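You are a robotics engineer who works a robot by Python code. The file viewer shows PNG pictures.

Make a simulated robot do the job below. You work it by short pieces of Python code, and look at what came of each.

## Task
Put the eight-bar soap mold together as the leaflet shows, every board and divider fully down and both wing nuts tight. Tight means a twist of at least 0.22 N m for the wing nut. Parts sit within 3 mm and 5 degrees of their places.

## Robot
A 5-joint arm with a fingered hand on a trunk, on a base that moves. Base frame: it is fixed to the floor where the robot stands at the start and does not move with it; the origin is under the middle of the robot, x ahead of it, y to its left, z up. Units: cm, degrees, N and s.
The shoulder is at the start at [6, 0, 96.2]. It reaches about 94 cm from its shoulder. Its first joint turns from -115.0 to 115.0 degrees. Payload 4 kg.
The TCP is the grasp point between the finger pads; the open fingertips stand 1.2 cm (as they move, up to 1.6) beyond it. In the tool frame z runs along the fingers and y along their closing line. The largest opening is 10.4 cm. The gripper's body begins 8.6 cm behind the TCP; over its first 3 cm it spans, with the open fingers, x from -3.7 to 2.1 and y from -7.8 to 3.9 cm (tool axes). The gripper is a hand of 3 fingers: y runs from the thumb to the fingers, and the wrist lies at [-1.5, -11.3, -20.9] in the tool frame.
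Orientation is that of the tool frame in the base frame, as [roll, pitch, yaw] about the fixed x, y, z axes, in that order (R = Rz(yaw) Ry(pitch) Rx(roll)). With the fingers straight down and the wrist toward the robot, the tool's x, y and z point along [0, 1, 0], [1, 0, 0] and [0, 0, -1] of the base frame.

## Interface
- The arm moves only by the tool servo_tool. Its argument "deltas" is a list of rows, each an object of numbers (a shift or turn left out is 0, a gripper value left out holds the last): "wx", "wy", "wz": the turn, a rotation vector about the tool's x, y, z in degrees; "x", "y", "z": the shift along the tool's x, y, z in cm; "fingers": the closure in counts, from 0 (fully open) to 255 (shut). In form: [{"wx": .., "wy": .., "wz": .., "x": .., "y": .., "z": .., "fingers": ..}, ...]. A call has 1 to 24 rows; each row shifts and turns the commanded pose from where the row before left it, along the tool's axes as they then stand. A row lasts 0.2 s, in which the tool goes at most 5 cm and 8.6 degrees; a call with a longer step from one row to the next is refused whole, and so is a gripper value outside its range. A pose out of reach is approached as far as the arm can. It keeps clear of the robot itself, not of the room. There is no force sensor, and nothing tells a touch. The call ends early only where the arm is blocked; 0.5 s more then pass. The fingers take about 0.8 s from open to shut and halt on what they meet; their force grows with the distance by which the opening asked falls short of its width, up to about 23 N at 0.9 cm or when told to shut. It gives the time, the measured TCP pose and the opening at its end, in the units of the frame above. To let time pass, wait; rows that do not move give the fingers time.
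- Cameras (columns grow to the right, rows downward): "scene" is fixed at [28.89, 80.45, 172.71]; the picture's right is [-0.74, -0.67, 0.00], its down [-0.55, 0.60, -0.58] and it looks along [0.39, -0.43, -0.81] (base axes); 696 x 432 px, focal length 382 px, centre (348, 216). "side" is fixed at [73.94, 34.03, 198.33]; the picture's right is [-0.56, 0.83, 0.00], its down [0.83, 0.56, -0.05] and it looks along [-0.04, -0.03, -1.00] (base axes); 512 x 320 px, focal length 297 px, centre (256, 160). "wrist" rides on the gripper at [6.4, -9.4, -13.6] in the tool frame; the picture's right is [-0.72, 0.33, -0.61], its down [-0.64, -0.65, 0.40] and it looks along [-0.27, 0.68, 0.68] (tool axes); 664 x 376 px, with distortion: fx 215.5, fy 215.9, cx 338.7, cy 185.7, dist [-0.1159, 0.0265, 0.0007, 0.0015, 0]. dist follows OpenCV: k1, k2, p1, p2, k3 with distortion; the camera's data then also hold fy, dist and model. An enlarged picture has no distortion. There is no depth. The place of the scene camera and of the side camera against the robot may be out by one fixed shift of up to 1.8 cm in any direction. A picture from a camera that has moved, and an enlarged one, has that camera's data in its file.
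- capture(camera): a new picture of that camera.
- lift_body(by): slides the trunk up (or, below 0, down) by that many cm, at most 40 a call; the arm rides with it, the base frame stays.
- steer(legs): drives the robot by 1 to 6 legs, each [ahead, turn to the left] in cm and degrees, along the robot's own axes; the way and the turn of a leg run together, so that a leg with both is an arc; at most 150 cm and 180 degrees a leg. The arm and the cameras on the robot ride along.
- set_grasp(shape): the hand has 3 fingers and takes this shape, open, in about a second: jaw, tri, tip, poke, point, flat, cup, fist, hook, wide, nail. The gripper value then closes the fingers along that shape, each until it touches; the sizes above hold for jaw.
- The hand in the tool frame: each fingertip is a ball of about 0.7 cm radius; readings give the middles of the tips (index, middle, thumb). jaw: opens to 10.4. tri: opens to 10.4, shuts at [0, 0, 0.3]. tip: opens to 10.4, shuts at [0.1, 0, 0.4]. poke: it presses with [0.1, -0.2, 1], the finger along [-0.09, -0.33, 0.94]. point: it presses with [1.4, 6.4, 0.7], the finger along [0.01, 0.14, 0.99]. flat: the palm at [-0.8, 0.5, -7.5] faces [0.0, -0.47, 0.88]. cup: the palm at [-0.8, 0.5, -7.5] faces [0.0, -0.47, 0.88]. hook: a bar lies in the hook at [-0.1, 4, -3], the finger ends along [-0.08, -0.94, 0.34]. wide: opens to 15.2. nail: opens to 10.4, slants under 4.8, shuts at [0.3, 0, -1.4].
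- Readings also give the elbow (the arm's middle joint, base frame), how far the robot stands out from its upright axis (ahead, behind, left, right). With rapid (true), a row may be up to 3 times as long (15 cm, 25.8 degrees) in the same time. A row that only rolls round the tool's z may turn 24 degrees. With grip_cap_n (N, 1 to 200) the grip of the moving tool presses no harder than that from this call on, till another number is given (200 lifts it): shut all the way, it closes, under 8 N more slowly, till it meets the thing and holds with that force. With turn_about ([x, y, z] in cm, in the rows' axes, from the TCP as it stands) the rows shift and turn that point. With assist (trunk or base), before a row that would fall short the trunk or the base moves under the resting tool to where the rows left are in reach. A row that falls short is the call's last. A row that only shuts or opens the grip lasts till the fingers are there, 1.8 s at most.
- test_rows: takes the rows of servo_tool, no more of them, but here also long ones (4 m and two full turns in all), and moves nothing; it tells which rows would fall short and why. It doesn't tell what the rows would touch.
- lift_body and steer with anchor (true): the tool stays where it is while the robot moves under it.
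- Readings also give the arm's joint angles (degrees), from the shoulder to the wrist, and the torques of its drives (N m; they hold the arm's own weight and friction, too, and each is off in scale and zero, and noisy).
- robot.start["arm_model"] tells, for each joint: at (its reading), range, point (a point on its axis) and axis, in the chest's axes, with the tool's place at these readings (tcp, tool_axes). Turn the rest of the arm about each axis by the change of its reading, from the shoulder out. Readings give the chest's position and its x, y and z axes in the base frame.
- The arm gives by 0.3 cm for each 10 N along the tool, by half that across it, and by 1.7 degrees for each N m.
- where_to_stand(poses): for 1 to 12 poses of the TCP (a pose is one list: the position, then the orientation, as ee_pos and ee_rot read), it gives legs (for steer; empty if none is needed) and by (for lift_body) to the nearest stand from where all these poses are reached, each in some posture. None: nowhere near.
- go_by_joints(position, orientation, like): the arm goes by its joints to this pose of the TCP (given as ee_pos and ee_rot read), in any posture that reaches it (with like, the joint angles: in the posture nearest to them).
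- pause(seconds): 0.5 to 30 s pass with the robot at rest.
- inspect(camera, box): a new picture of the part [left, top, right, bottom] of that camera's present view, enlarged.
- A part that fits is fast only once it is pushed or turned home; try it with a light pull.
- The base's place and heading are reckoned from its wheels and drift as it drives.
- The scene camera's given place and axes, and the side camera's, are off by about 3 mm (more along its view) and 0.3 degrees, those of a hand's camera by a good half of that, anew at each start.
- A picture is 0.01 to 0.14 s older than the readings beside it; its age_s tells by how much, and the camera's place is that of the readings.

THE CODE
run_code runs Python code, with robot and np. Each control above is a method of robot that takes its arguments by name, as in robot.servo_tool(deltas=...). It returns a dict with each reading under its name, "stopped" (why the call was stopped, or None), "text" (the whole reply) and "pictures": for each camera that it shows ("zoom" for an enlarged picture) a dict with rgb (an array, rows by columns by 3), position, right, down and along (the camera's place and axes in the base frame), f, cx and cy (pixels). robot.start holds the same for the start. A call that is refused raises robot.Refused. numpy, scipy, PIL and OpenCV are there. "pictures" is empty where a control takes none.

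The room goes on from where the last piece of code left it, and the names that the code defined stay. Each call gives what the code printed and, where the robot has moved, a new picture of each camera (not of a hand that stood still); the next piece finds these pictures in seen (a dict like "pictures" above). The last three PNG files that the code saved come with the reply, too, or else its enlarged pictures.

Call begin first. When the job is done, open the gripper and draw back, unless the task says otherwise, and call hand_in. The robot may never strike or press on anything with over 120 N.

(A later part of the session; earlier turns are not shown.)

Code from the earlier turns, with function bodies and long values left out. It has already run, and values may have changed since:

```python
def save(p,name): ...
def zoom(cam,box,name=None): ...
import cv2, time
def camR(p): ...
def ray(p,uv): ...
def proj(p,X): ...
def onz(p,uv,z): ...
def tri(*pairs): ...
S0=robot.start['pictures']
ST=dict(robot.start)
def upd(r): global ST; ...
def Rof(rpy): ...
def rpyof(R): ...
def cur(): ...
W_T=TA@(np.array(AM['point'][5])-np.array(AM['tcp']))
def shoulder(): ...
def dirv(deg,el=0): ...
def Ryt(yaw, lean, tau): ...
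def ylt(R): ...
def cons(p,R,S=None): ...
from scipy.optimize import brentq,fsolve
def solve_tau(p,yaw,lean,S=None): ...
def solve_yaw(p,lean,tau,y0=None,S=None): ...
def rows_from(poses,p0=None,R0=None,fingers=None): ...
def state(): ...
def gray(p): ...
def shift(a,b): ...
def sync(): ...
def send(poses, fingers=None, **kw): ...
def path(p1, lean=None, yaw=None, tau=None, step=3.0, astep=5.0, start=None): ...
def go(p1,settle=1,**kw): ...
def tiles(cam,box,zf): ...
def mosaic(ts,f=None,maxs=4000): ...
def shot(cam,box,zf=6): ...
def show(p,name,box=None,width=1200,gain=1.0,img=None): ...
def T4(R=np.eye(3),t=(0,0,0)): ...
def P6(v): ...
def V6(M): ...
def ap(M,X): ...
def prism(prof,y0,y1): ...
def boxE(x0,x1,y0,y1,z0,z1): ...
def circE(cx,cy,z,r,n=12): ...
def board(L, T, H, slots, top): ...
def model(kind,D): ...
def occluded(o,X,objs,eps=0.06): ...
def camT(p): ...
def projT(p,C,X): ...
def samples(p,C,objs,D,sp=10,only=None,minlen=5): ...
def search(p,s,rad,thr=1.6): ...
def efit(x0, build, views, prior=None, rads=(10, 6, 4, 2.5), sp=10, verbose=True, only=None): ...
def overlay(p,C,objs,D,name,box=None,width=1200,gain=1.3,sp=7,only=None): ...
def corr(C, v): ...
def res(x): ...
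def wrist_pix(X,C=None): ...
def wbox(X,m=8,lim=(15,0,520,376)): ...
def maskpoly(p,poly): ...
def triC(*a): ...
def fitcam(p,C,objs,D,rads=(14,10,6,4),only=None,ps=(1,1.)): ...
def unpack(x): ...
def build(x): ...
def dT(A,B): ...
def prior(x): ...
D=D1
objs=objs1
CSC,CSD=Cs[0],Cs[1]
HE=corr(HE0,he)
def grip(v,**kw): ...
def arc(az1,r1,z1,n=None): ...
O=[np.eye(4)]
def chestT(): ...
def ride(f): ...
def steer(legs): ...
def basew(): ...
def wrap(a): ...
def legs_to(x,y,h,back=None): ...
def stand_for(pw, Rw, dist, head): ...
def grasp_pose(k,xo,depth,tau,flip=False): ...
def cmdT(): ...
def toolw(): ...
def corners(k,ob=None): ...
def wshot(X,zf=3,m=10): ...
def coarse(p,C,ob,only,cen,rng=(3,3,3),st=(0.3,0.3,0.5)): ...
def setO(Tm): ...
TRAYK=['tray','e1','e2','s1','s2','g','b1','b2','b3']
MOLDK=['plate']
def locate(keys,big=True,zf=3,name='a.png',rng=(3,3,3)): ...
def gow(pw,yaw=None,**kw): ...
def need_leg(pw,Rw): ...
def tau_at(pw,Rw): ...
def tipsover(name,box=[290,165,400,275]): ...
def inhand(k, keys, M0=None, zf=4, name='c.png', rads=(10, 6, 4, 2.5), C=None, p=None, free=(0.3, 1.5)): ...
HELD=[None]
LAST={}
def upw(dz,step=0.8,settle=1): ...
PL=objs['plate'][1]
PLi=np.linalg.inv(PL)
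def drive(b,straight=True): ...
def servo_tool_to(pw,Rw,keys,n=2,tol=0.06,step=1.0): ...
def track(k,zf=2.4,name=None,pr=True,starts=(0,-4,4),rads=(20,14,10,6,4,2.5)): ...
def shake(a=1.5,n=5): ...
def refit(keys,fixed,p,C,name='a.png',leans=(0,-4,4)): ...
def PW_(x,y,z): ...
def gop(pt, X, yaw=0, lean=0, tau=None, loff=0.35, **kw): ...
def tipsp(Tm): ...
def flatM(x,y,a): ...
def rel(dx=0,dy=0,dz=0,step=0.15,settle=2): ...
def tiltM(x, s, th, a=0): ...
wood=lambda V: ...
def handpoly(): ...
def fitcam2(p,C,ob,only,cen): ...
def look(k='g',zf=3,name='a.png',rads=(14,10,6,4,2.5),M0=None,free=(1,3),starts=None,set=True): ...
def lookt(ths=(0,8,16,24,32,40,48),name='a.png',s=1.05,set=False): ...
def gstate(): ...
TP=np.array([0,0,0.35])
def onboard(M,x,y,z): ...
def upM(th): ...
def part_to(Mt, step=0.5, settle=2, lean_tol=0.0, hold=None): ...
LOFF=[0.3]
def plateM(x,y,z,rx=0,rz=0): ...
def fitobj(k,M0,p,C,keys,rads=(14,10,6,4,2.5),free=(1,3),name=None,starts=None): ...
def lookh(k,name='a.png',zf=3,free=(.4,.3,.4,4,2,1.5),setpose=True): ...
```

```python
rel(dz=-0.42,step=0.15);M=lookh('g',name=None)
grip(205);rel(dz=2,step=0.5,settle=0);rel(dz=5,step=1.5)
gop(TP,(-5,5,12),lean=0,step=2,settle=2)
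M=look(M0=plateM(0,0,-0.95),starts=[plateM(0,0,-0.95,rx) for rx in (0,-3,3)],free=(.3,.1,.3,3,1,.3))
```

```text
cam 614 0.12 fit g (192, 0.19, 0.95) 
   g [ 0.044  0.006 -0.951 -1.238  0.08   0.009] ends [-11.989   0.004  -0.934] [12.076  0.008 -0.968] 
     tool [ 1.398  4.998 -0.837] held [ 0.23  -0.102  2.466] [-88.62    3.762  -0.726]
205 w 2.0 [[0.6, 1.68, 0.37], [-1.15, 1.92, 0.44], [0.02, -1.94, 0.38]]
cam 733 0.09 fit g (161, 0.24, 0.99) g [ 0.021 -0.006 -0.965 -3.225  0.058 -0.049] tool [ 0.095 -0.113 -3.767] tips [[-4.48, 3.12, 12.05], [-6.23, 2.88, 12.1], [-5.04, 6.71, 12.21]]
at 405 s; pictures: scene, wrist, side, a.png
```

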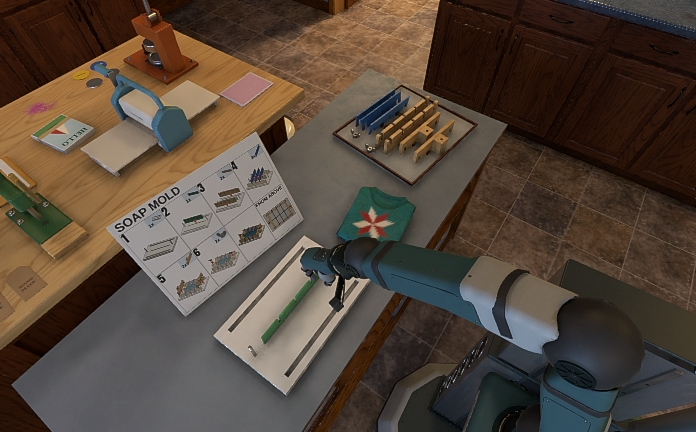

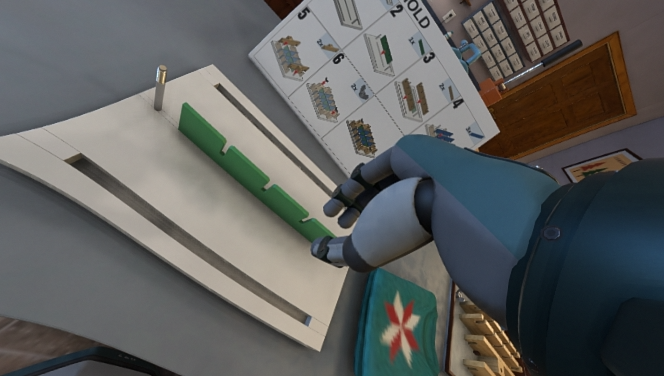

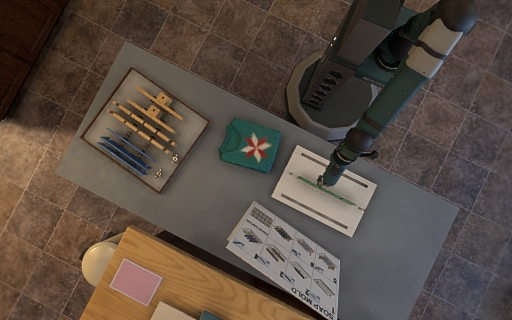

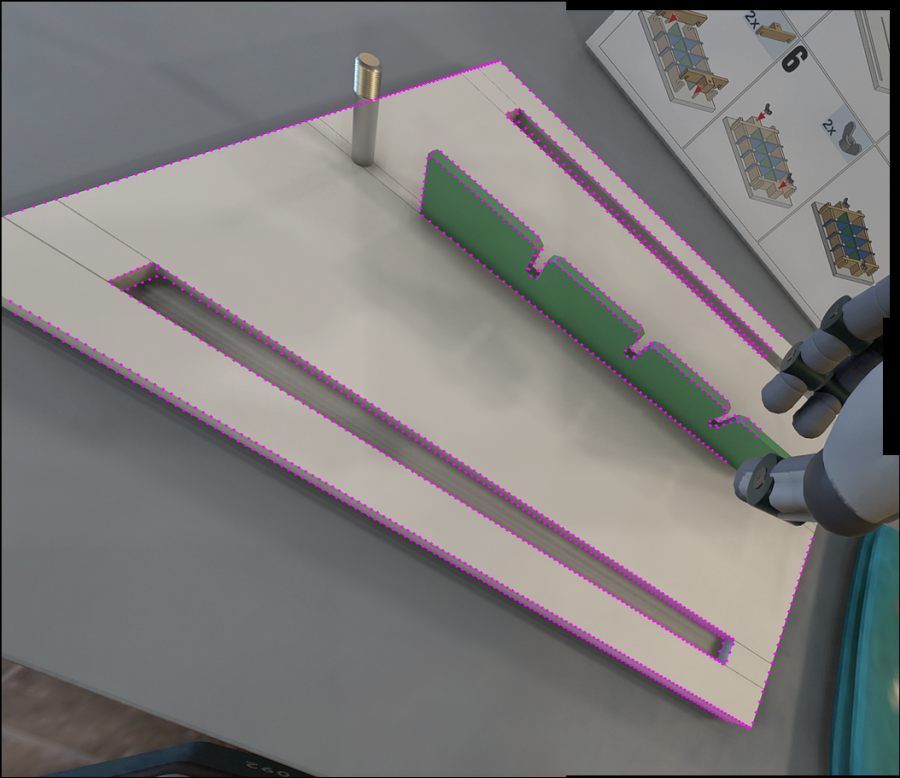

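```python
MOLDK[:]=['plate','g']
def partpose(k,x,y,z,tau=0,lean=0,flip=False):
    M=objs[k][1];R=M[:3,:3]@Ryt(90 if flip else -90,lean,tau);return ap(M,np.array([[x,y,z]],float))[0]-R@TP,R
def locT(keys=None,rng=(4,4,3),name='a.png',zf=3):
    keys=keys or TRAYK;ob={k:objs[k] for k in keys};p=wshot(np.concatenate([corners(k) for k in keys]),zf);C=toolw()@HE;cen=objs[keys[0]][1][:3,3]
    if rng: C=coarse(p,C,ob,None,cen,rng)
    C=fitcam2(p,C,ob,None,cen);Tm=C@np.linalg.inv(HE);old=toolw();setO(Tm);LAST.update(p=p,C=C,Tm=Tm)
    print('tool',Tm[:3,3],ylt(Tm[:3,:3]),'was',old[:3,3],ylt(old[:3,:3]),'base',basew())
    if name: overlay(p,C,ob,D,name,width=900)
    return p,C
rel(dz=6,step=2)
pg,Rg=partpose('s2',0.15,0,2.6,lean=-9);b=stand_for(pg,Rg,59,99);drive(b)
gow([76,-16,97],tau=0,lean=0.3,settle=2)
p,C=locT();print(need_leg(pg,Rg))
```

```text
base [ 21.202 -20.973  99.837] wanted [ 20.922 -18.835  99.   ]
coarse 0.59 (array([-0.4, -0.7,  0. ]), np.float64(0.0))
cam 1384 0.13 tool [ 76.345 -15.342  97.05 ] [-2.898 -0.168 -0.045] was [ 76. -16.  97.] [-2.512  0.3   -0.   ] base [ 21.468 -20.032  99.515]
1.2180466790960343
at 411 s; pictures: scene, wrist, side, a.png
```

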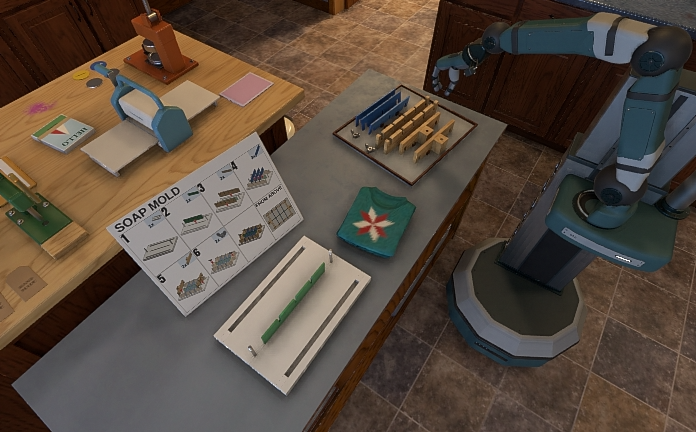

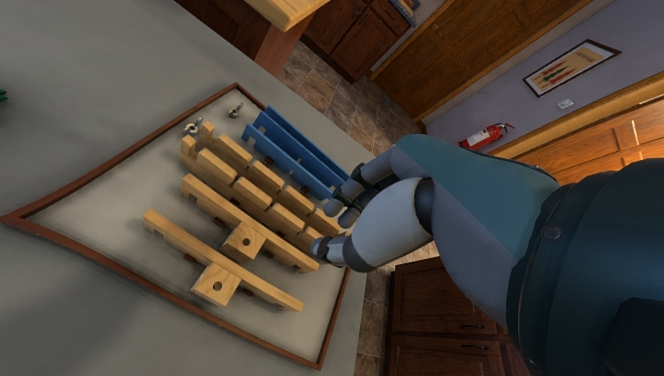

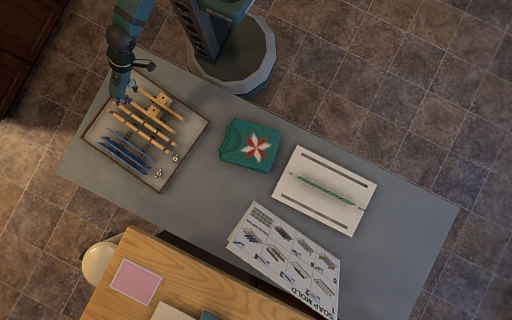

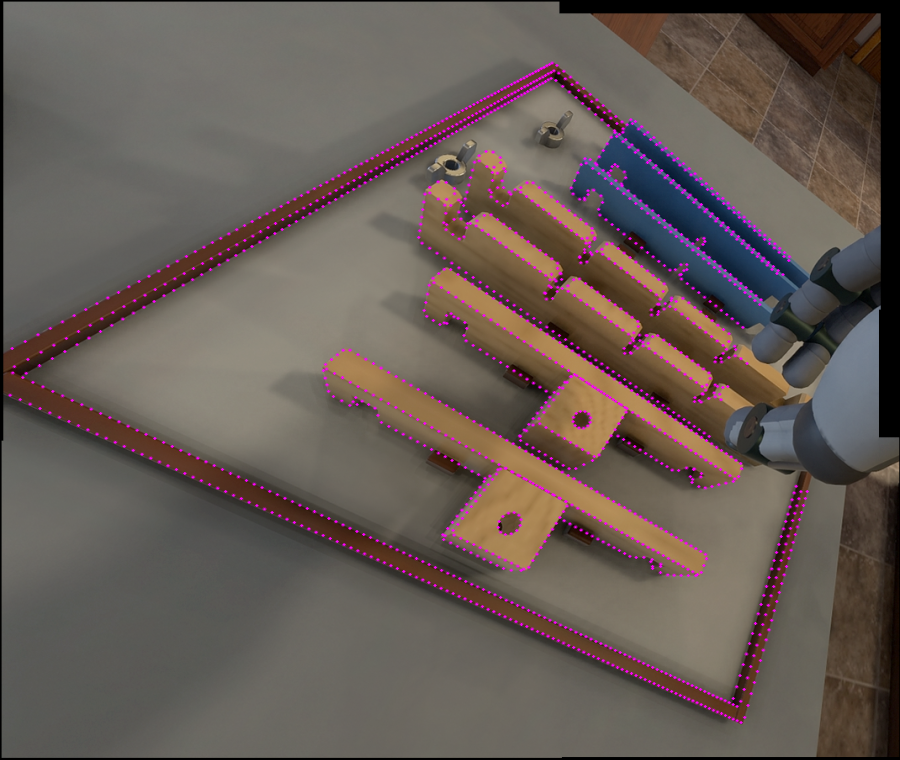

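```python
def gopose(pw,Rw,**kw):
    y,l,t=ylt(Rw);return gow(pw,yaw=y,lean=l+LOFF[0],**kw)
steer([[need_leg(pg,Rg),0]]);grip(211)
pg,Rg=partpose('s2',0.15,-0.15,2.6,lean=-9)
gopose(pg+[0,0,10],Rg);gopose(pg+[0,0,5.0],Rg,step=1.5,settle=2);locT(rng=(1,1,1),name=None)
gopose(pg+[0,0,4.5],Rg,step=0.5,settle=2);locT(rng=None,name=None);print(pg,ylt(Rg))
gopose(pg+[0,0,2],Rg,step=0.6,settle=2);locT(rng=None,name=None);tipsover('a.png')
```

```text
211 w 1.64 [[0.66, 1.55, 0.49], [-1.14, 1.59, 0.42], [0.04, -1.75, 0.28]]
coarse 0.608 (array([0.2, 0.2, 0. ]), np.float64(0.0))
coarse 0.605 (array([-0., -0.,  0.]), np.float64(0.0))
cam 1783 0.28 tool [ 86.894 -12.417  84.745] [-0.811 -9.105 -0.05 ] was [ 87.084 -12.319  84.787] [-0.786 -8.704 -0.046] base [ 21.004 -18.8    99.432]
coarse 0.583 (array([-0., -0.,  0.]), np.float64(0.5))
cam 1817 0.28 tool [ 87.213 -12.365  84.26 ] [-0.793 -9.083 -0.022] was [ 87.084 -12.319  84.287] [-0.786 -8.704 -0.012] base [ 21.122 -18.837  99.425]
[ 87.084 -12.319  79.787] [-0.786 -9.004  0.002]
coarse 0.63 (array([-0., -0.,  0.]), np.float64(0.0))
cam 1969 0.32 tool [ 87.125 -12.364  81.764] [-0.804 -9.058 -0.041] was [ 87.084 -12.319  81.787] [-0.786 -8.704  0.005] base [ 21.171 -18.862  99.407]
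[[0.66, 1.55, 0.49], [-1.14, 1.59, 0.42], [0.04, -1.75, 0.28]]
at 418 s; pictures: scene, wrist, side, a.png
```

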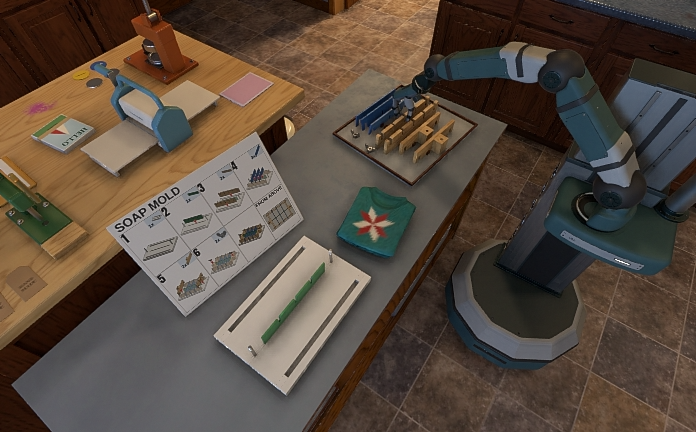

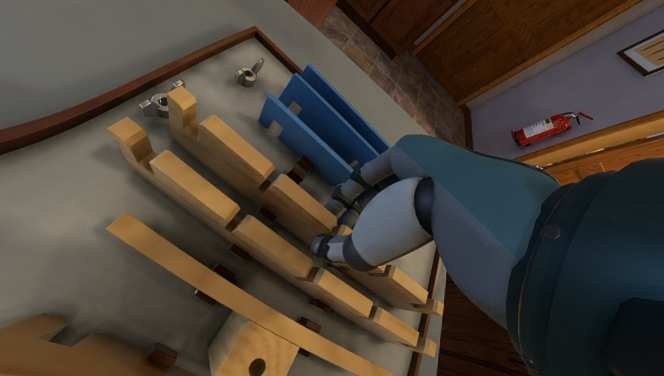

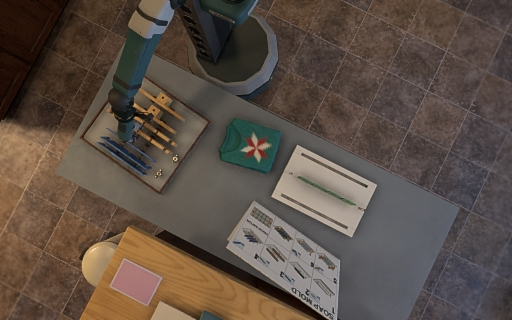

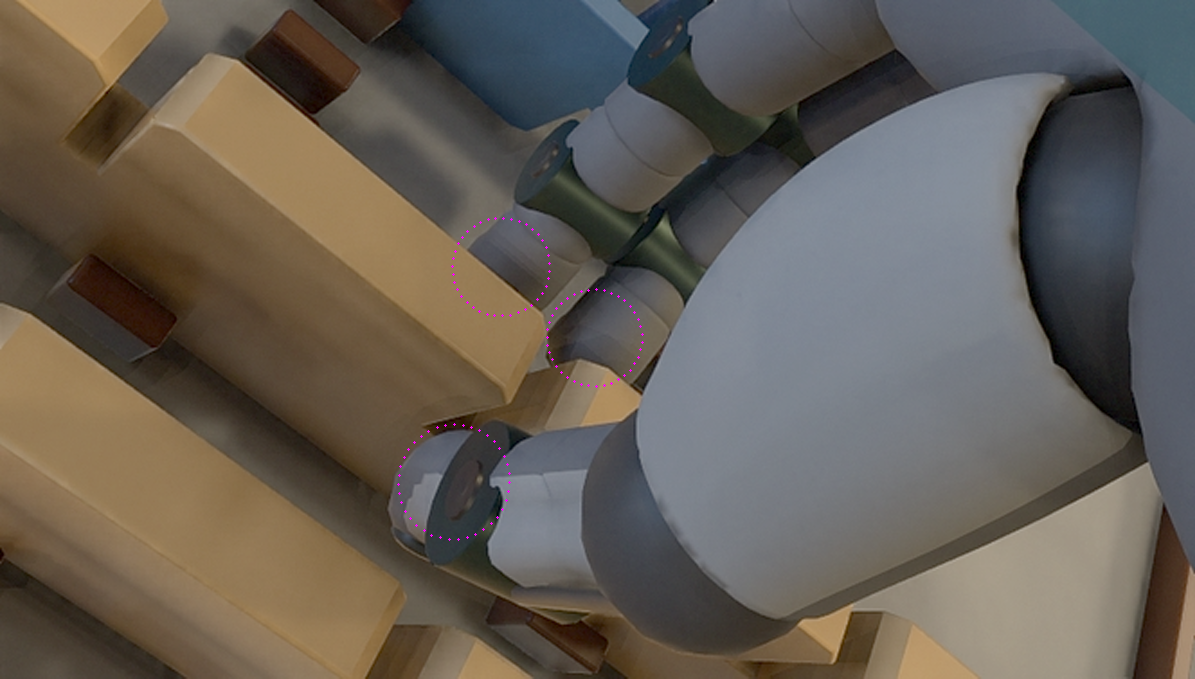

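```python
def lookT(k,name='a.png',keys=None):
    save_=list(MOLDK);MOLDK[:]=[q for q in (keys or TRAYK) if q!=k]
    try: return lookh(k,name)
    finally: MOLDK[:]=save_
gopose(pg,Rg,step=0.5,settle=2);locT(rng=None,name=None);HELD[0]=np.linalg.inv(LAST['Tm'])@objs['s2'][1]
grip(255,grip_cap_n=12);upw(0.5,0.3);track('s2')
for i in range(3): upd(robot.pause(seconds=2));track('s2',name='b.png')
tipsover('a.png')
```

```text
coarse 0.526 (array([-0., -0.,  0.]), np.float64(0.0))
cam 1901 0.41 tool [ 86.995 -12.392  79.761] [-0.81  -9.051 -0.051] was [ 87.084 -12.319  79.787] [-0.786 -8.704  0.016] base [ 21.07  -18.907  99.383]
255 w 0.75 [[0.6, 1.15, 0.39], [-1.03, 1.08, 0.41], [-0.04, -1.25, 0.3]]
t 420.9 tip point in part [ 0.075 -0.147  2.534] ylt [-90.104  -6.889  -1.25 ] {(0, 's2'): (484, 0.17)} [[0.6, 1.15, 0.39], [-1.03, 1.08, 0.41], [-0.04, -1.12, 0.34]]
t 422.9 tip point in part [ 0.058 -0.166  2.524] ylt [-90.167  -6.914  -1.121] {(0, 's2'): (487, 0.18)} [[0.7, 1.09, 0.43], [-1.03, 1.08, 0.41], [-0.04, -1.12, 0.34]]
t 424.9 tip point in part [ 0.057 -0.165  2.524] ylt [-90.201  -6.905  -1.24 ] {(0, 's2'): (488, 0.18)} [[0.7, 1.09, 0.43], [-1.03, 1.08, 0.41], [-0.04, -1.12, 0.34]]
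t 426.9 tip point in part [ 0.056 -0.165  2.526] ylt [-90.203  -6.894  -1.246] {(0, 's2'): (488, 0.17)} [[0.7, 1.09, 0.43], [-1.03, 1.08, 0.41], [-0.04, -1.12, 0.34]]
[[0.7, 1.09, 0.43], [-1.03, 1.08, 0.41], [-0.04, -1.12, 0.34]]
at 427 s; pictures: scene, wrist, side, b.png, a.png
```

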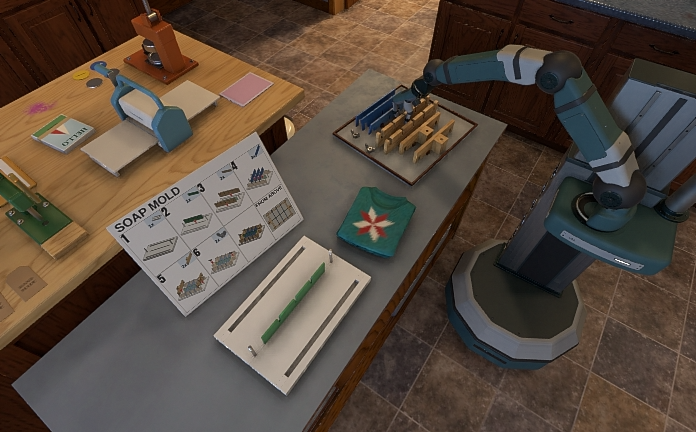

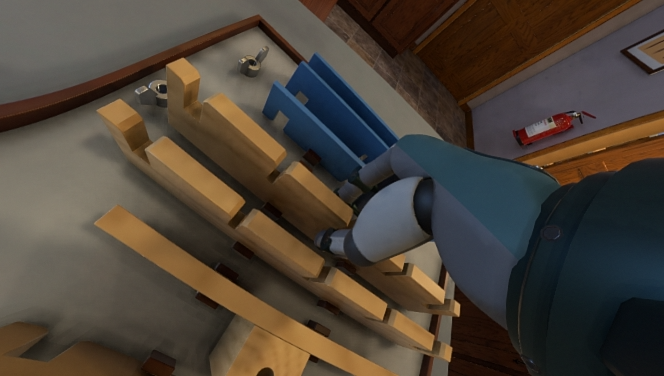

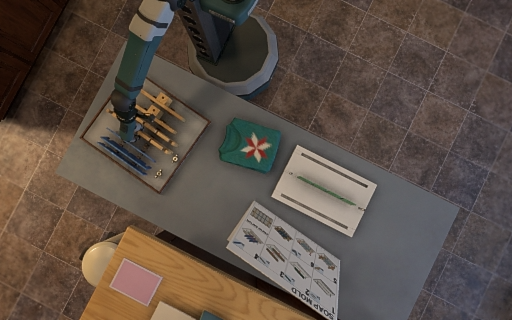

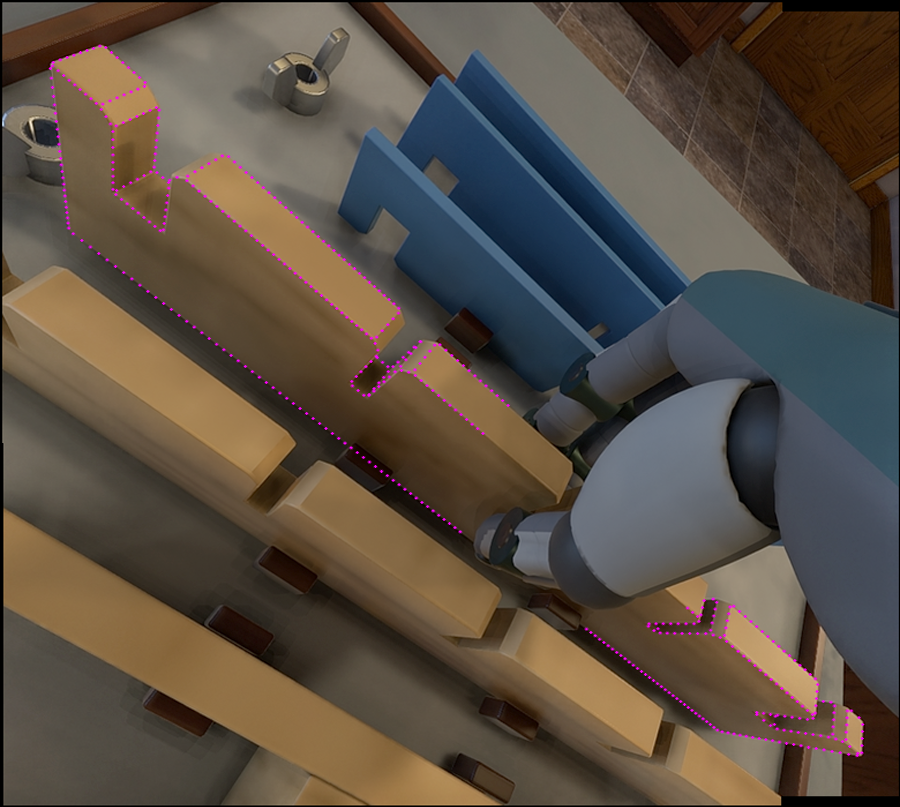

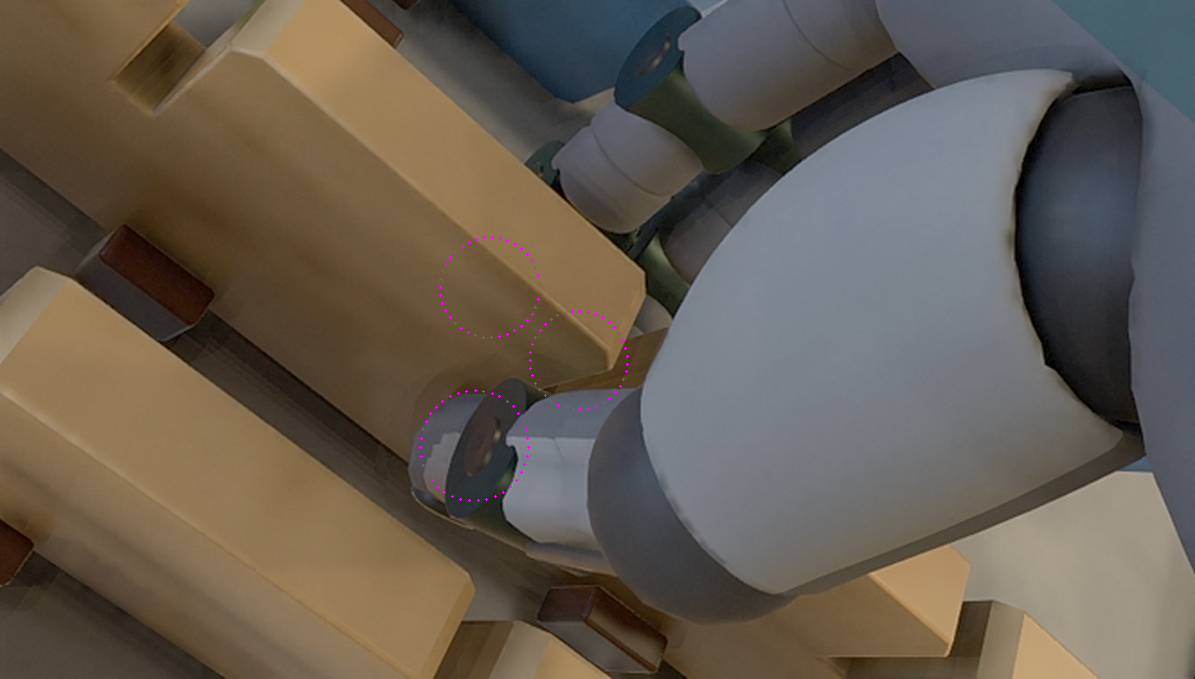

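```python
upw(1.5,0.5,0);upw(9.5,1.5,1);TRAYK.remove('s2');track('s2')
gow([76,-13,91.7],tau=0,step=2,settle=1);track('s2')
Td=plateM(0,-D['G'],0)@np.linalg.inv(HELD[0]);b=stand_for(Td[:3,3],Td[:3,:3],55,99.4);b0=basew();print(b,b0)
steer([[10,0]]);track('s2');print(basew())
steer([[22,0]]);track('s2');print(basew())
```

```text
t 429.9 tip point in part [ 0.049 -0.168  2.542] ylt [-89.797  -5.748  -1.197] {(0, 's2'): (480, 0.17)} [[0.7, 1.09, 0.43], [-1.03, 1.08, 0.41], [-0.04, -1.12, 0.34]]
t 431.5 tip point in part [ 0.045 -0.175  2.543] ylt [-89.701  -5.023  -1.205] {(0, 's2'): (479, 0.17)} [[0.7, 1.09, 0.43], [-1.03, 1.08, 0.41], [-0.04, -1.12, 0.34]]
[11.483 48.662 99.4  ] [ 21.07  -18.907  99.383]
t 432.9 tip point in part [ 0.045 -0.168  2.548] ylt [-89.657  -5.032  -1.162] {(0, 's2'): (490, 0.16)} [[0.7, 1.09, 0.43], [-1.03, 1.08, 0.41], [-0.04, -1.12, 0.34]]
[19.452 -8.971 99.465]
t 434.7 tip point in part [ 0.044 -0.177  2.537] ylt [-89.726  -4.963  -1.249] {(0, 's2'): (476, 0.19)} [[0.7, 1.09, 0.43], [-1.03, 1.08, 0.41], [-0.04, -1.12, 0.34]]
[15.973 12.44  99.643]
at 435 s; pictures: scene, wrist, side, 1495_zoom.png, 1496_zoom.png, 1497_zoom.png
```

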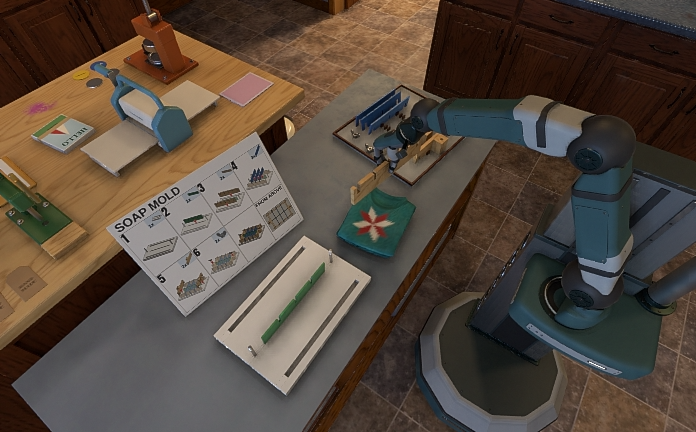

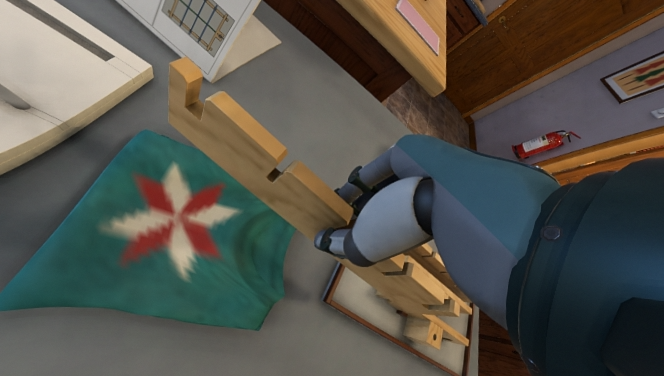

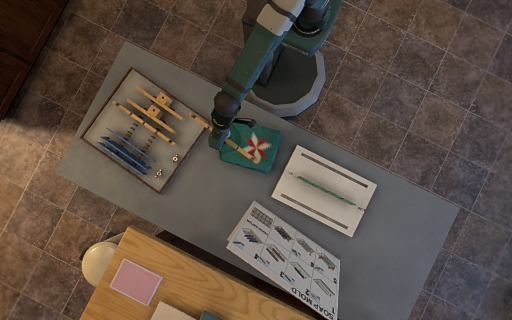

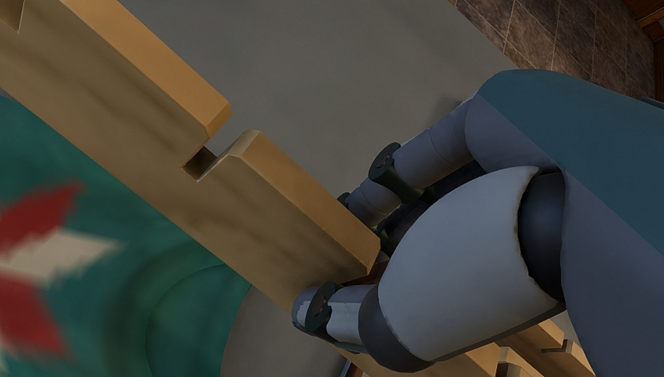

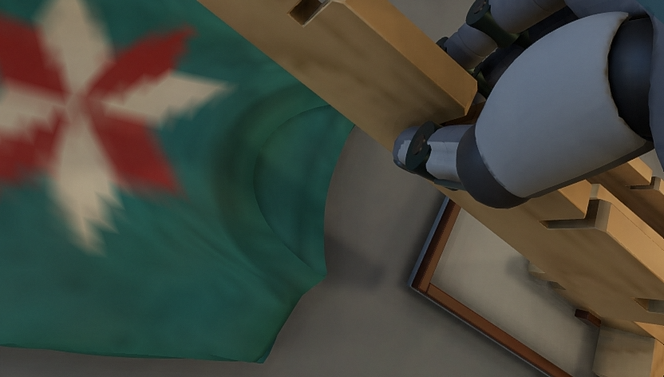

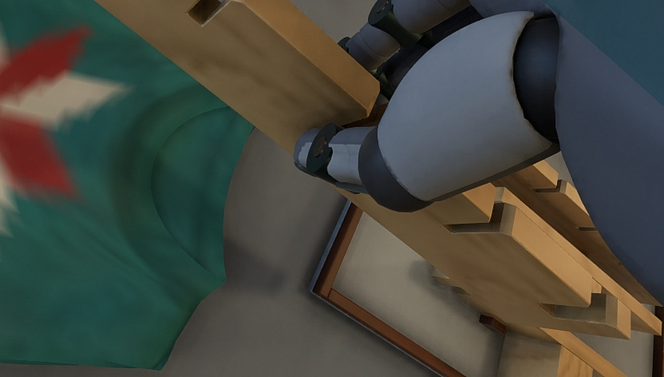

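```python
def leg_for(Mt):
    Td=Mt@np.linalg.inv(HELD[0]);b=basew();return brentq(lambda s:cons(Td[:3,3],Td[:3,:3],np.r_[b[:2]+(6+s)*dirv(b[2])[:2],0]),-45,45)
def pM(x,y,z,rx=0,ry=0,rz=0): return PL@P6(np.array([x,y,z,rx,ry,rz],float))
def locM(k=None,rng=(3,3,3),name='a.png',zf=3):
    keys=[q for q in MOLDK if q!=k];ob={q:objs[q] for q in keys}
    if k: ob[k]=(objs[k][0],toolw()@HELD[0])
    p=wshot(np.concatenate([corners(q) for q in keys]),zf,m=20);C=toolw()@HE
    C=coarse(p,C,ob,keys,PL[:3,3],rng)
    if k: ob[k]=(objs[k][0],C@np.linalg.inv(HE)@HELD[0])
    C=fitcam2(p,C,ob,keys,PL[:3,3]);Tm=C@np.linalg.inv(HE);old=toolw();setO(Tm);LAST.update(p=p,C=C,Tm=Tm)
    print('tool',Tm[:3,3],ylt(Tm[:3,:3]),'was',old[:3,3],ylt(old[:3,:3]),'base',basew())
    if name: overlay(p,C,ob,D,name,width=900)
Mt=pM(0,-D['G'],0,ry=1.3);s=leg_for(Mt);print(s);steer([[s,0]]);track('s2');locM('s2');print(leg_for(Mt))
```

```text
39.302260294804505
t 437.4 tip point in part [ 0.065 -0.184  2.539] ylt [-88.36   -4.975  -0.804] {(0, 's2'): (504, 0.23)} [[0.49, 1.07, 0.46], [-1.02, 1.15, 0.42], [-0.04, -1.12, 0.34]]
coarse 0.538 (array([0.3, 0.3, 0. ]), np.float64(0.5))
cam 480 0.15 tool [64.361 57.477 91.683] [-1.776 -9.138  0.011] was [64.46 58.49 91.72] [-1.503 -8.704 -0.   ] base [ 9.41  51.771 99.175]
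-2.9664972294851375
at 437 s; pictures: scene, wrist, side, a.png
```

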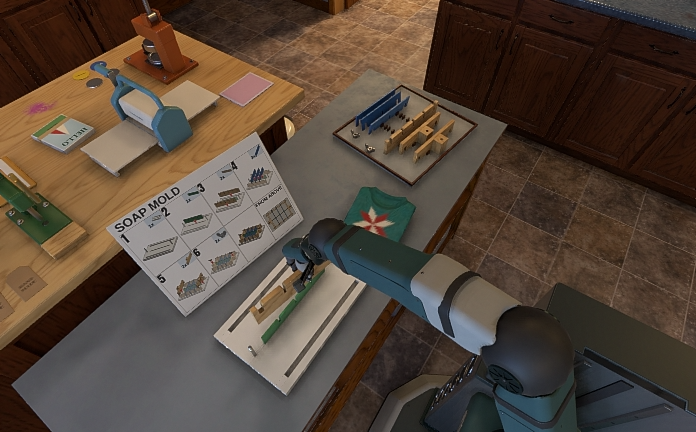

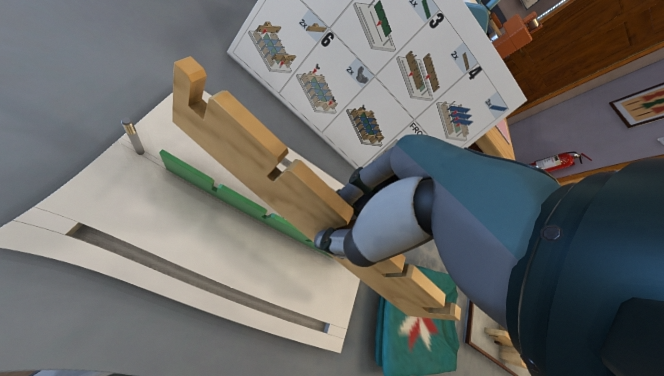

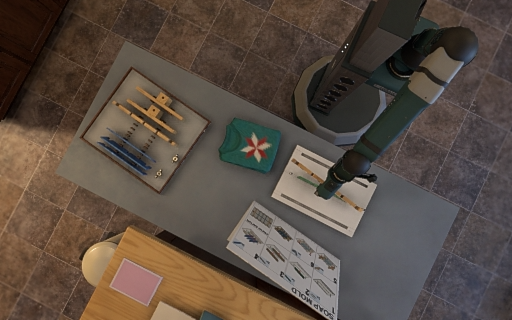

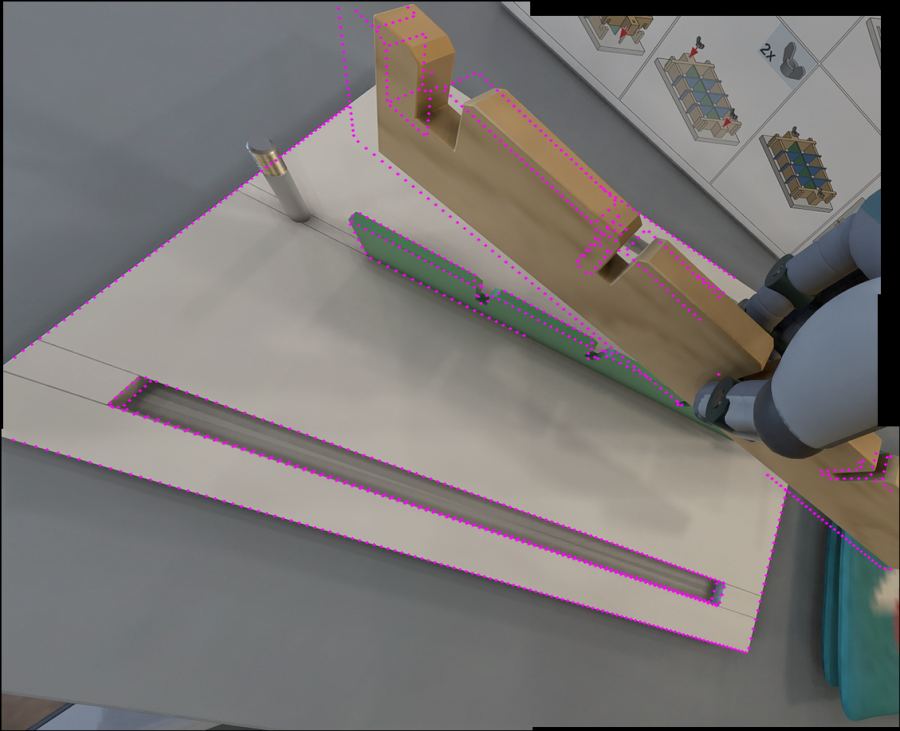

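```python
steer([[-2.9,0]]);G=D['G']
print(part_to(pM(0,-G,9),step=1.5,settle=0));print(part_to(pM(0,-G,3),step=1.2));M=lookh('s2',name=None)
print(part_to(pM(0,-G,0.9),step=0.6));M=lookh('s2')
```

```text
1.4119819495783346
1.3907572778662993
coarse 0.569 (array([0.2, 0.2, 0. ]), np.float64(0.5))
cam 645 0.3 fit s2 (436, 0.22, 0.96) 
   s2 [-0.149 -8.869  2.788  0.796  1.361 -1.126] ends [-14.82   -8.581   3.136] [14.522 -9.157  2.439] 
     tool [ 1.133 -4.954 -2.065] held [ 0.134 -0.201  2.554] [-87.626  -4.104  -0.733]
2.0987261286050294
coarse 0.642 (array([-0., -0.,  0.]), np.float64(0.0))
cam 531 0.27 fit s2 (437, 0.22, 0.95) 
   s2 [ 0.041 -9.189  0.924  0.242  2.352  0.585] ends [-14.624  -9.339   1.526] [14.706 -9.039  0.322] 
     tool [ 2.766 -4.388 -3.046] held [ 0.135 -0.201  2.558] [-87.642  -4.053  -0.7  ]
at 444 s; pictures: scene, wrist, side, a.png
```

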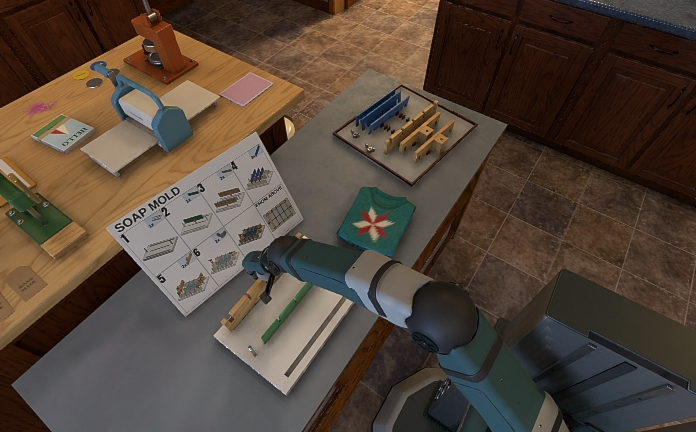

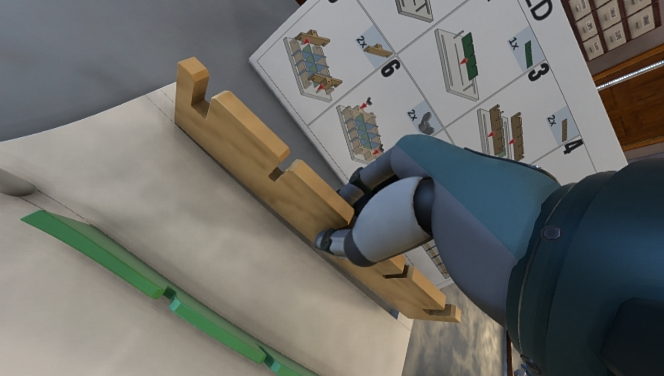

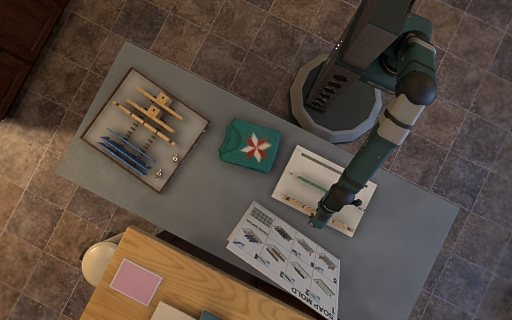

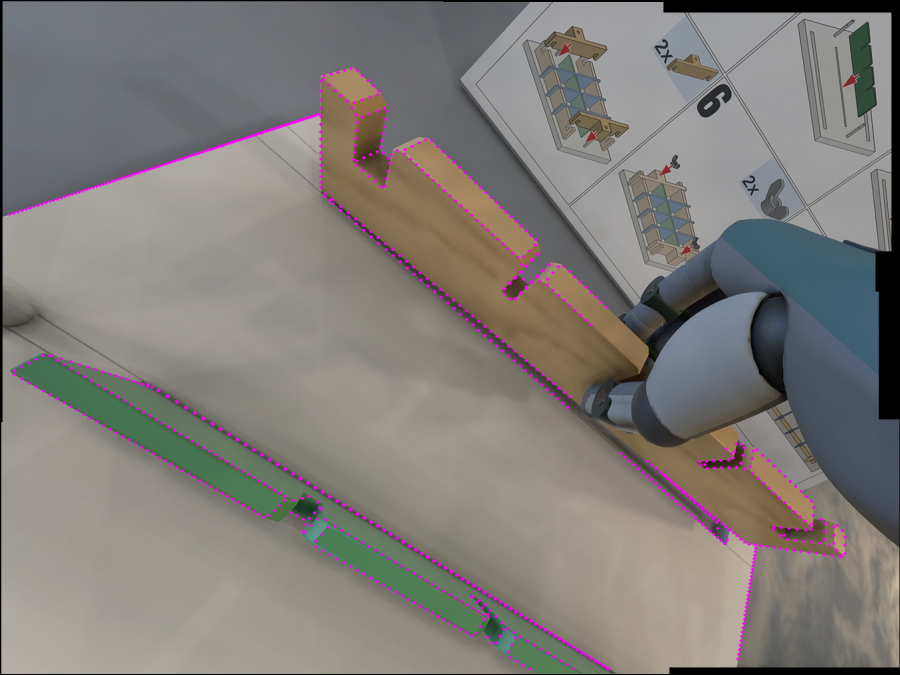

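```python
def fshot(cam,X,m=5):
    u=projT(S0[cam],CSC if cam=='scene' else CSD,np.array(X));return shot(cam,[u[:,0].min()-m,u[:,1].min()-m,u[:,0].max()+m,u[:,1].max()+m],6)
def seg_mask(p,C,pts,r):
    m=np.zeros(p['valid'].shape,np.uint8)
    for (a,b),rr in zip(zip(pts[:-1],pts[1:]),r):
        for f in np.linspace(0,1,12):
            X=a+(b-a)*f;z=(X-C[:3,3])@C[:3,2];u=projT(p,C,X[None])[0]
            if z>5 and np.abs(u).max()<1e4: cv2.circle(m,(int(u[0]),int(u[1])),int(rr*p['f']/z),1,-1)
    p['valid']=p['valid']&(m==0);p.pop('v2',None)
def armmask(p,C):
    T=toolw();t=lambda *v:ap(T,np.array([v],float))[0];el=ap(O[0],np.array([ST['elbow']]))[0];tp=ST['fingertips']
    seg_mask(p,C,[t(-.3,tp[0][1],0),t(-.3,2.5,-4),t(-.5,1,-8),t(-1,-4,-12),t(*W_T),el+[0,0,2]],[1.9,2.2,3.2,4.8,6])
    seg_mask(p,C,[t(0,tp[2][1],0),t(0,-4,-5),t(0,-4,-9)],[1.3,2]);seg_mask(p,C,[t(0,-7,-15),t(6.4,-9.6,-14)],[2.0])
def look3(k,names=('a.png','b.png','c.png'),held=True,setpose=True,free=(.3,.3,.3,3,1.5,1),wrist=True):
    keys=[q for q in MOLDK if q!=k]
    if held: M0=lookh(k,name=None,setpose=setpose);p,C=LAST['p'],LAST['C']
    else: M0=objs[k][1];p=wshot(np.concatenate([corners(q) for q in keys+[k]]));C=fitcam2(p,toolw()@HE,{q:objs[q] for q in keys+[k]},keys,PL[:3,3])
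    X=corners(k);ps=fshot('scene',X);pd=fshot('side',X);armmask(ps,CSC);armmask(pd,CSD);kind=objs[k][0];ob={q:objs[q] for q in keys}
    def bd(x): return [corr(C,x[:6]),CSC,CSD],dict(ob,**{k:(kind,M0@P6(x[6:]))}),D
    x,inf=efit(np.zeros(12),bd,[p,ps,pd],lambda x:x/np.r_[[.3]*3,[.5]*3,free],rads=(6,4,3,2.5),sp=7,verbose=False)
    Cs,o2,_=bd(x);M=o2[k][1];Tm=Cs[0]@np.linalg.inv(HE);objs[k]=(kind,M);LAST.update(C=Cs[0],Tm=Tm,ps=ps,pd=pd)
    if held: HELD[0]=np.linalg.inv(Tm)@M
    if setpose:setO(Tm)
    L=D[{'green':'gL','side':'sL','blue':'bL','end':'eL'}[kind]]/2
    print('=> ',k,V6(PLi@M),'ends',onboard(M,-L,0,0),onboard(M,L,0,0),[inf['per'].get((i,k)) for i in range(3)],[inf['per'].get((i,'plate')) for i in range(3)])
    for v,c,n in zip([p,ps,pd],Cs,names):
        if n: overlay(v,c,o2,D,n,width=900)
    return M
M=look3('s2')
```

```text
coarse 0.7 (array([-0., -0.,  0.]), np.float64(0.0))
cam 546 0.38 fit s2 (438, 0.22, 0.95) 
   s2 [ 0.03  -9.183  0.925  0.37   2.313  0.602] ends [-14.636  -9.337   1.518] [14.695 -9.029  0.333] 
     tool [ 2.781 -4.505 -3.005] held [ 0.135 -0.2    2.558] [-87.642  -4.043  -0.702]
=>  s2 [ 0.079 -9.166  0.917  0.412  2.418  0.668] ends [-14.585  -9.337   1.537] [14.743 -8.995  0.298] [(512, 0.24), (161, 0.41), (159, 0.77)] [(461, 0.36), (99, 1.23), (104, 0.74)]
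at 444 s; pictures: a.png, b.png, c.png
```

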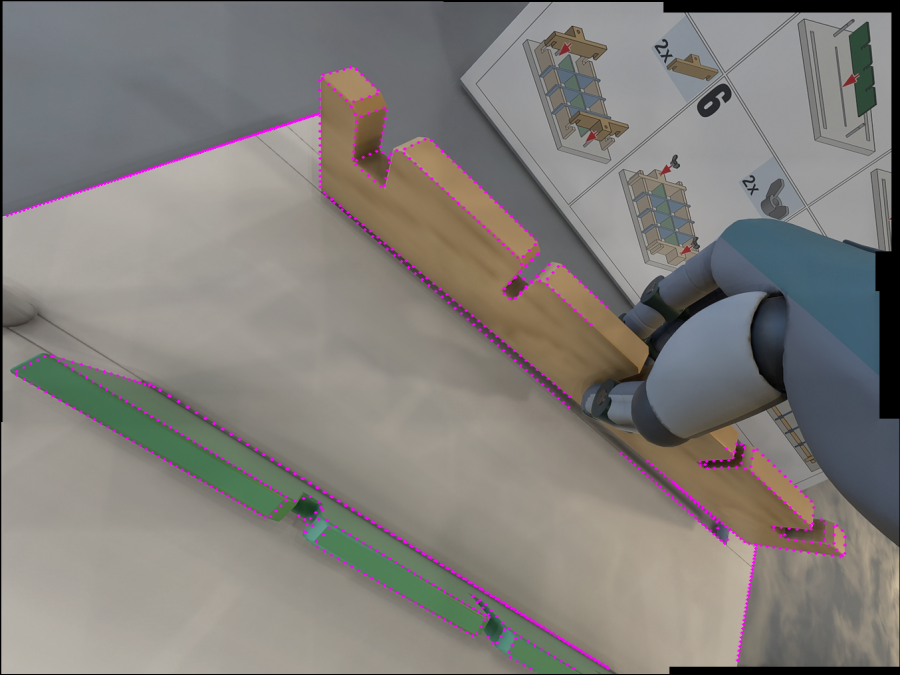

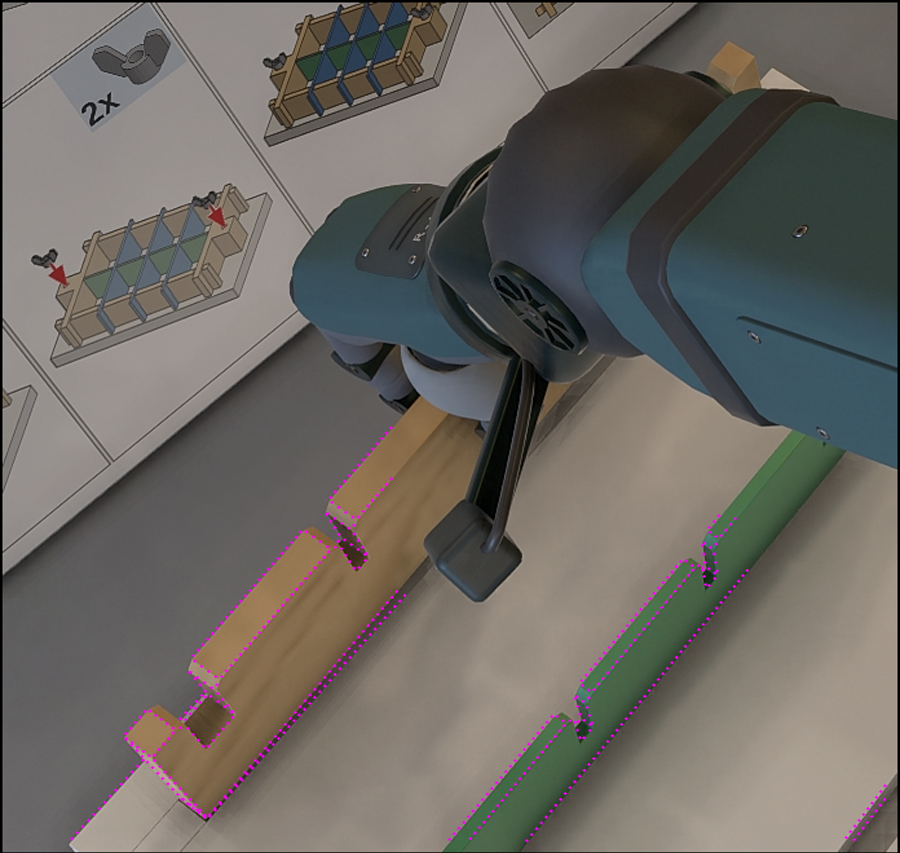

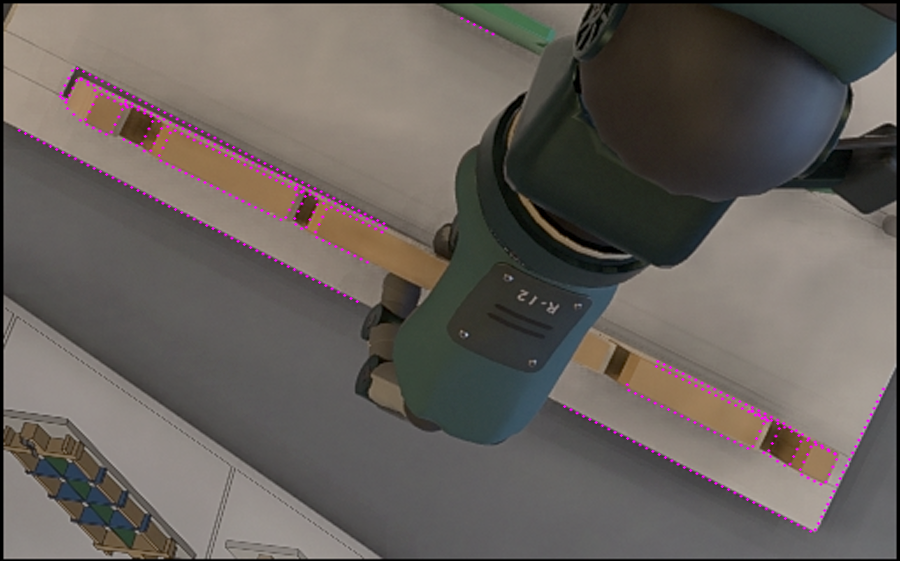

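```python
SH=[np.zeros(3)]
def fixedC(v):
    M=PL@P6(np.array([v[0],v[1],0,0,0,v[2]]))@PLi;Mi=np.linalg.inv(M);return Mi@CSC,Mi@CSD
def look3(k,names=('a.png','b.png','c.png'),held=True,setpose=True,free=(.3,.3,.3,3,1.5,1),extra=()):
    keys=[q for q in MOLDK if q!=k]
    if held: M0=lookh(k,name=None,setpose=setpose);p,C=LAST['p'],LAST['C']
    else: M0=objs[k][1];p=wshot(np.concatenate([corners(q) for q in keys+[k]]));C=fitcam2(p,toolw()@HE,{q:objs[q] for q in keys+[k]},keys,PL[:3,3])
    X=np.concatenate([corners(k),corners('plate')]);ps=fshot('scene',X,3);pd=fshot('side',X,3);A,B=fixedC(SH[0]);armmask(ps,A);armmask(pd,B);kind=objs[k][0];ob={q:objs[q] for q in keys}
    ex=[q for q in keys if q!='plate']
    def bd(x):
        o=dict(ob,**{k:(kind,M0@P6(x[6:12]))})
        for i,q in enumerate(ex):
            v=x[15+3*i:18+3*i];o[q]=(ob[q][0],ob[q][1]@P6(np.array([v[0],v[1],0,v[2],0,0])))
        return [corr(C,x[:6]),*fixedC(SH[0]+x[12:15])],o,D
    x,inf=efit(np.zeros(15+3*len(ex)),bd,[p,ps,pd],lambda x:x/np.r_[[.3]*3,[.5]*3,free,[.3]*3,[.05,.03,1.5]*len(ex)],rads=(6,4,3,2.5),sp=8,verbose=False)
    Cs,o2,_=bd(x);SH[0]=SH[0]+x[12:15];M=o2[k][1];Tm=Cs[0]@np.linalg.inv(HE);objs.update(o2);LAST.update(C=Cs[0],Tm=Tm,ps=ps,pd=pd,Cs=Cs)
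    if held: HELD[0]=np.linalg.inv(Tm)@M
    if setpose:setO(Tm)
    L=D[{'green':'gL','side':'sL','blue':'bL','end':'eL'}[kind]]/2
    print('=> ',k,V6(PLi@M),'ends',onboard(M,-L,0,0),onboard(M,L,0,0),'\n     ',[inf['per'].get((i,k)) for i in range(3)],[inf['per'].get((i,'plate')) for i in range(3)],'plate shift',SH[0])
    for v,c,n in zip([p,ps,pd],Cs,names):
        if n: overlay(v,c,o2,D,n,width=900)
    return M
M=look3('s2',names=(None,None,None));print(V6(PLi@objs['g'][1]))
print(leg_for(pM(0,-G,0,ry=1.5)))
print(part_to(pM(-0.08,-G,0.8),step=0.3));M=look3('s2',names=('a.png',None,None))
```

```text
coarse 0.674 (array([-0., -0.,  0.]), np.float64(0.0))
cam 544 0.39 fit s2 (435, 0.22, 0.95) 
   s2 [ 0.029 -9.184  0.926  0.353  2.312  0.601] ends [-14.636  -9.338   1.518] [14.695 -9.03   0.334] 
     tool [ 2.778 -4.492 -3.006] held [ 0.136 -0.201  2.558] [-87.645  -4.048  -0.704]
=>  s2 [ 0.031 -9.176  0.936  0.2    2.294  0.62 ] ends [-14.634  -9.335   1.524] [14.697 -9.018  0.349] 
      [(436, 0.22), (142, 0.17), (144, 0.25)] [(403, 0.09), (501, 0.07), (344, 0.08)] plate shift [0.071 0.051 0.001]
[ 0.028  0.058 -0.969 -2.78   0.058 -0.049]
-0.5350954778437097
1.8154309983456565
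coarse 0.64 (array([-0., -0.,  0.]), np.float64(0.0))
cam 559 0.21 fit s2 (419, 0.27, 0.95) 
   s2 [-0.097 -9.103  0.793  0.493  0.904  1.345] ends [-14.769  -9.448   1.024] [14.576 -8.759  0.561] 
     tool [ 1.997 -4.152 -2.676] held [ 0.13  -0.2    2.559] [-89.282  -3.648  -1.776]
=>  s2 [-0.109 -9.106  0.784  0.629  0.879  1.359] ends [-14.781  -9.455   1.01 ] [14.563 -8.758  0.559] 
      [(418, 0.22), (143, 0.23), (147, 0.24)] [(380, 0.15), (498, 0.12), (356, 0.07)] plate shift [ 0.072  0.049 -0.001]
at 444 s; pictures: scene, wrist, side, a.png
```

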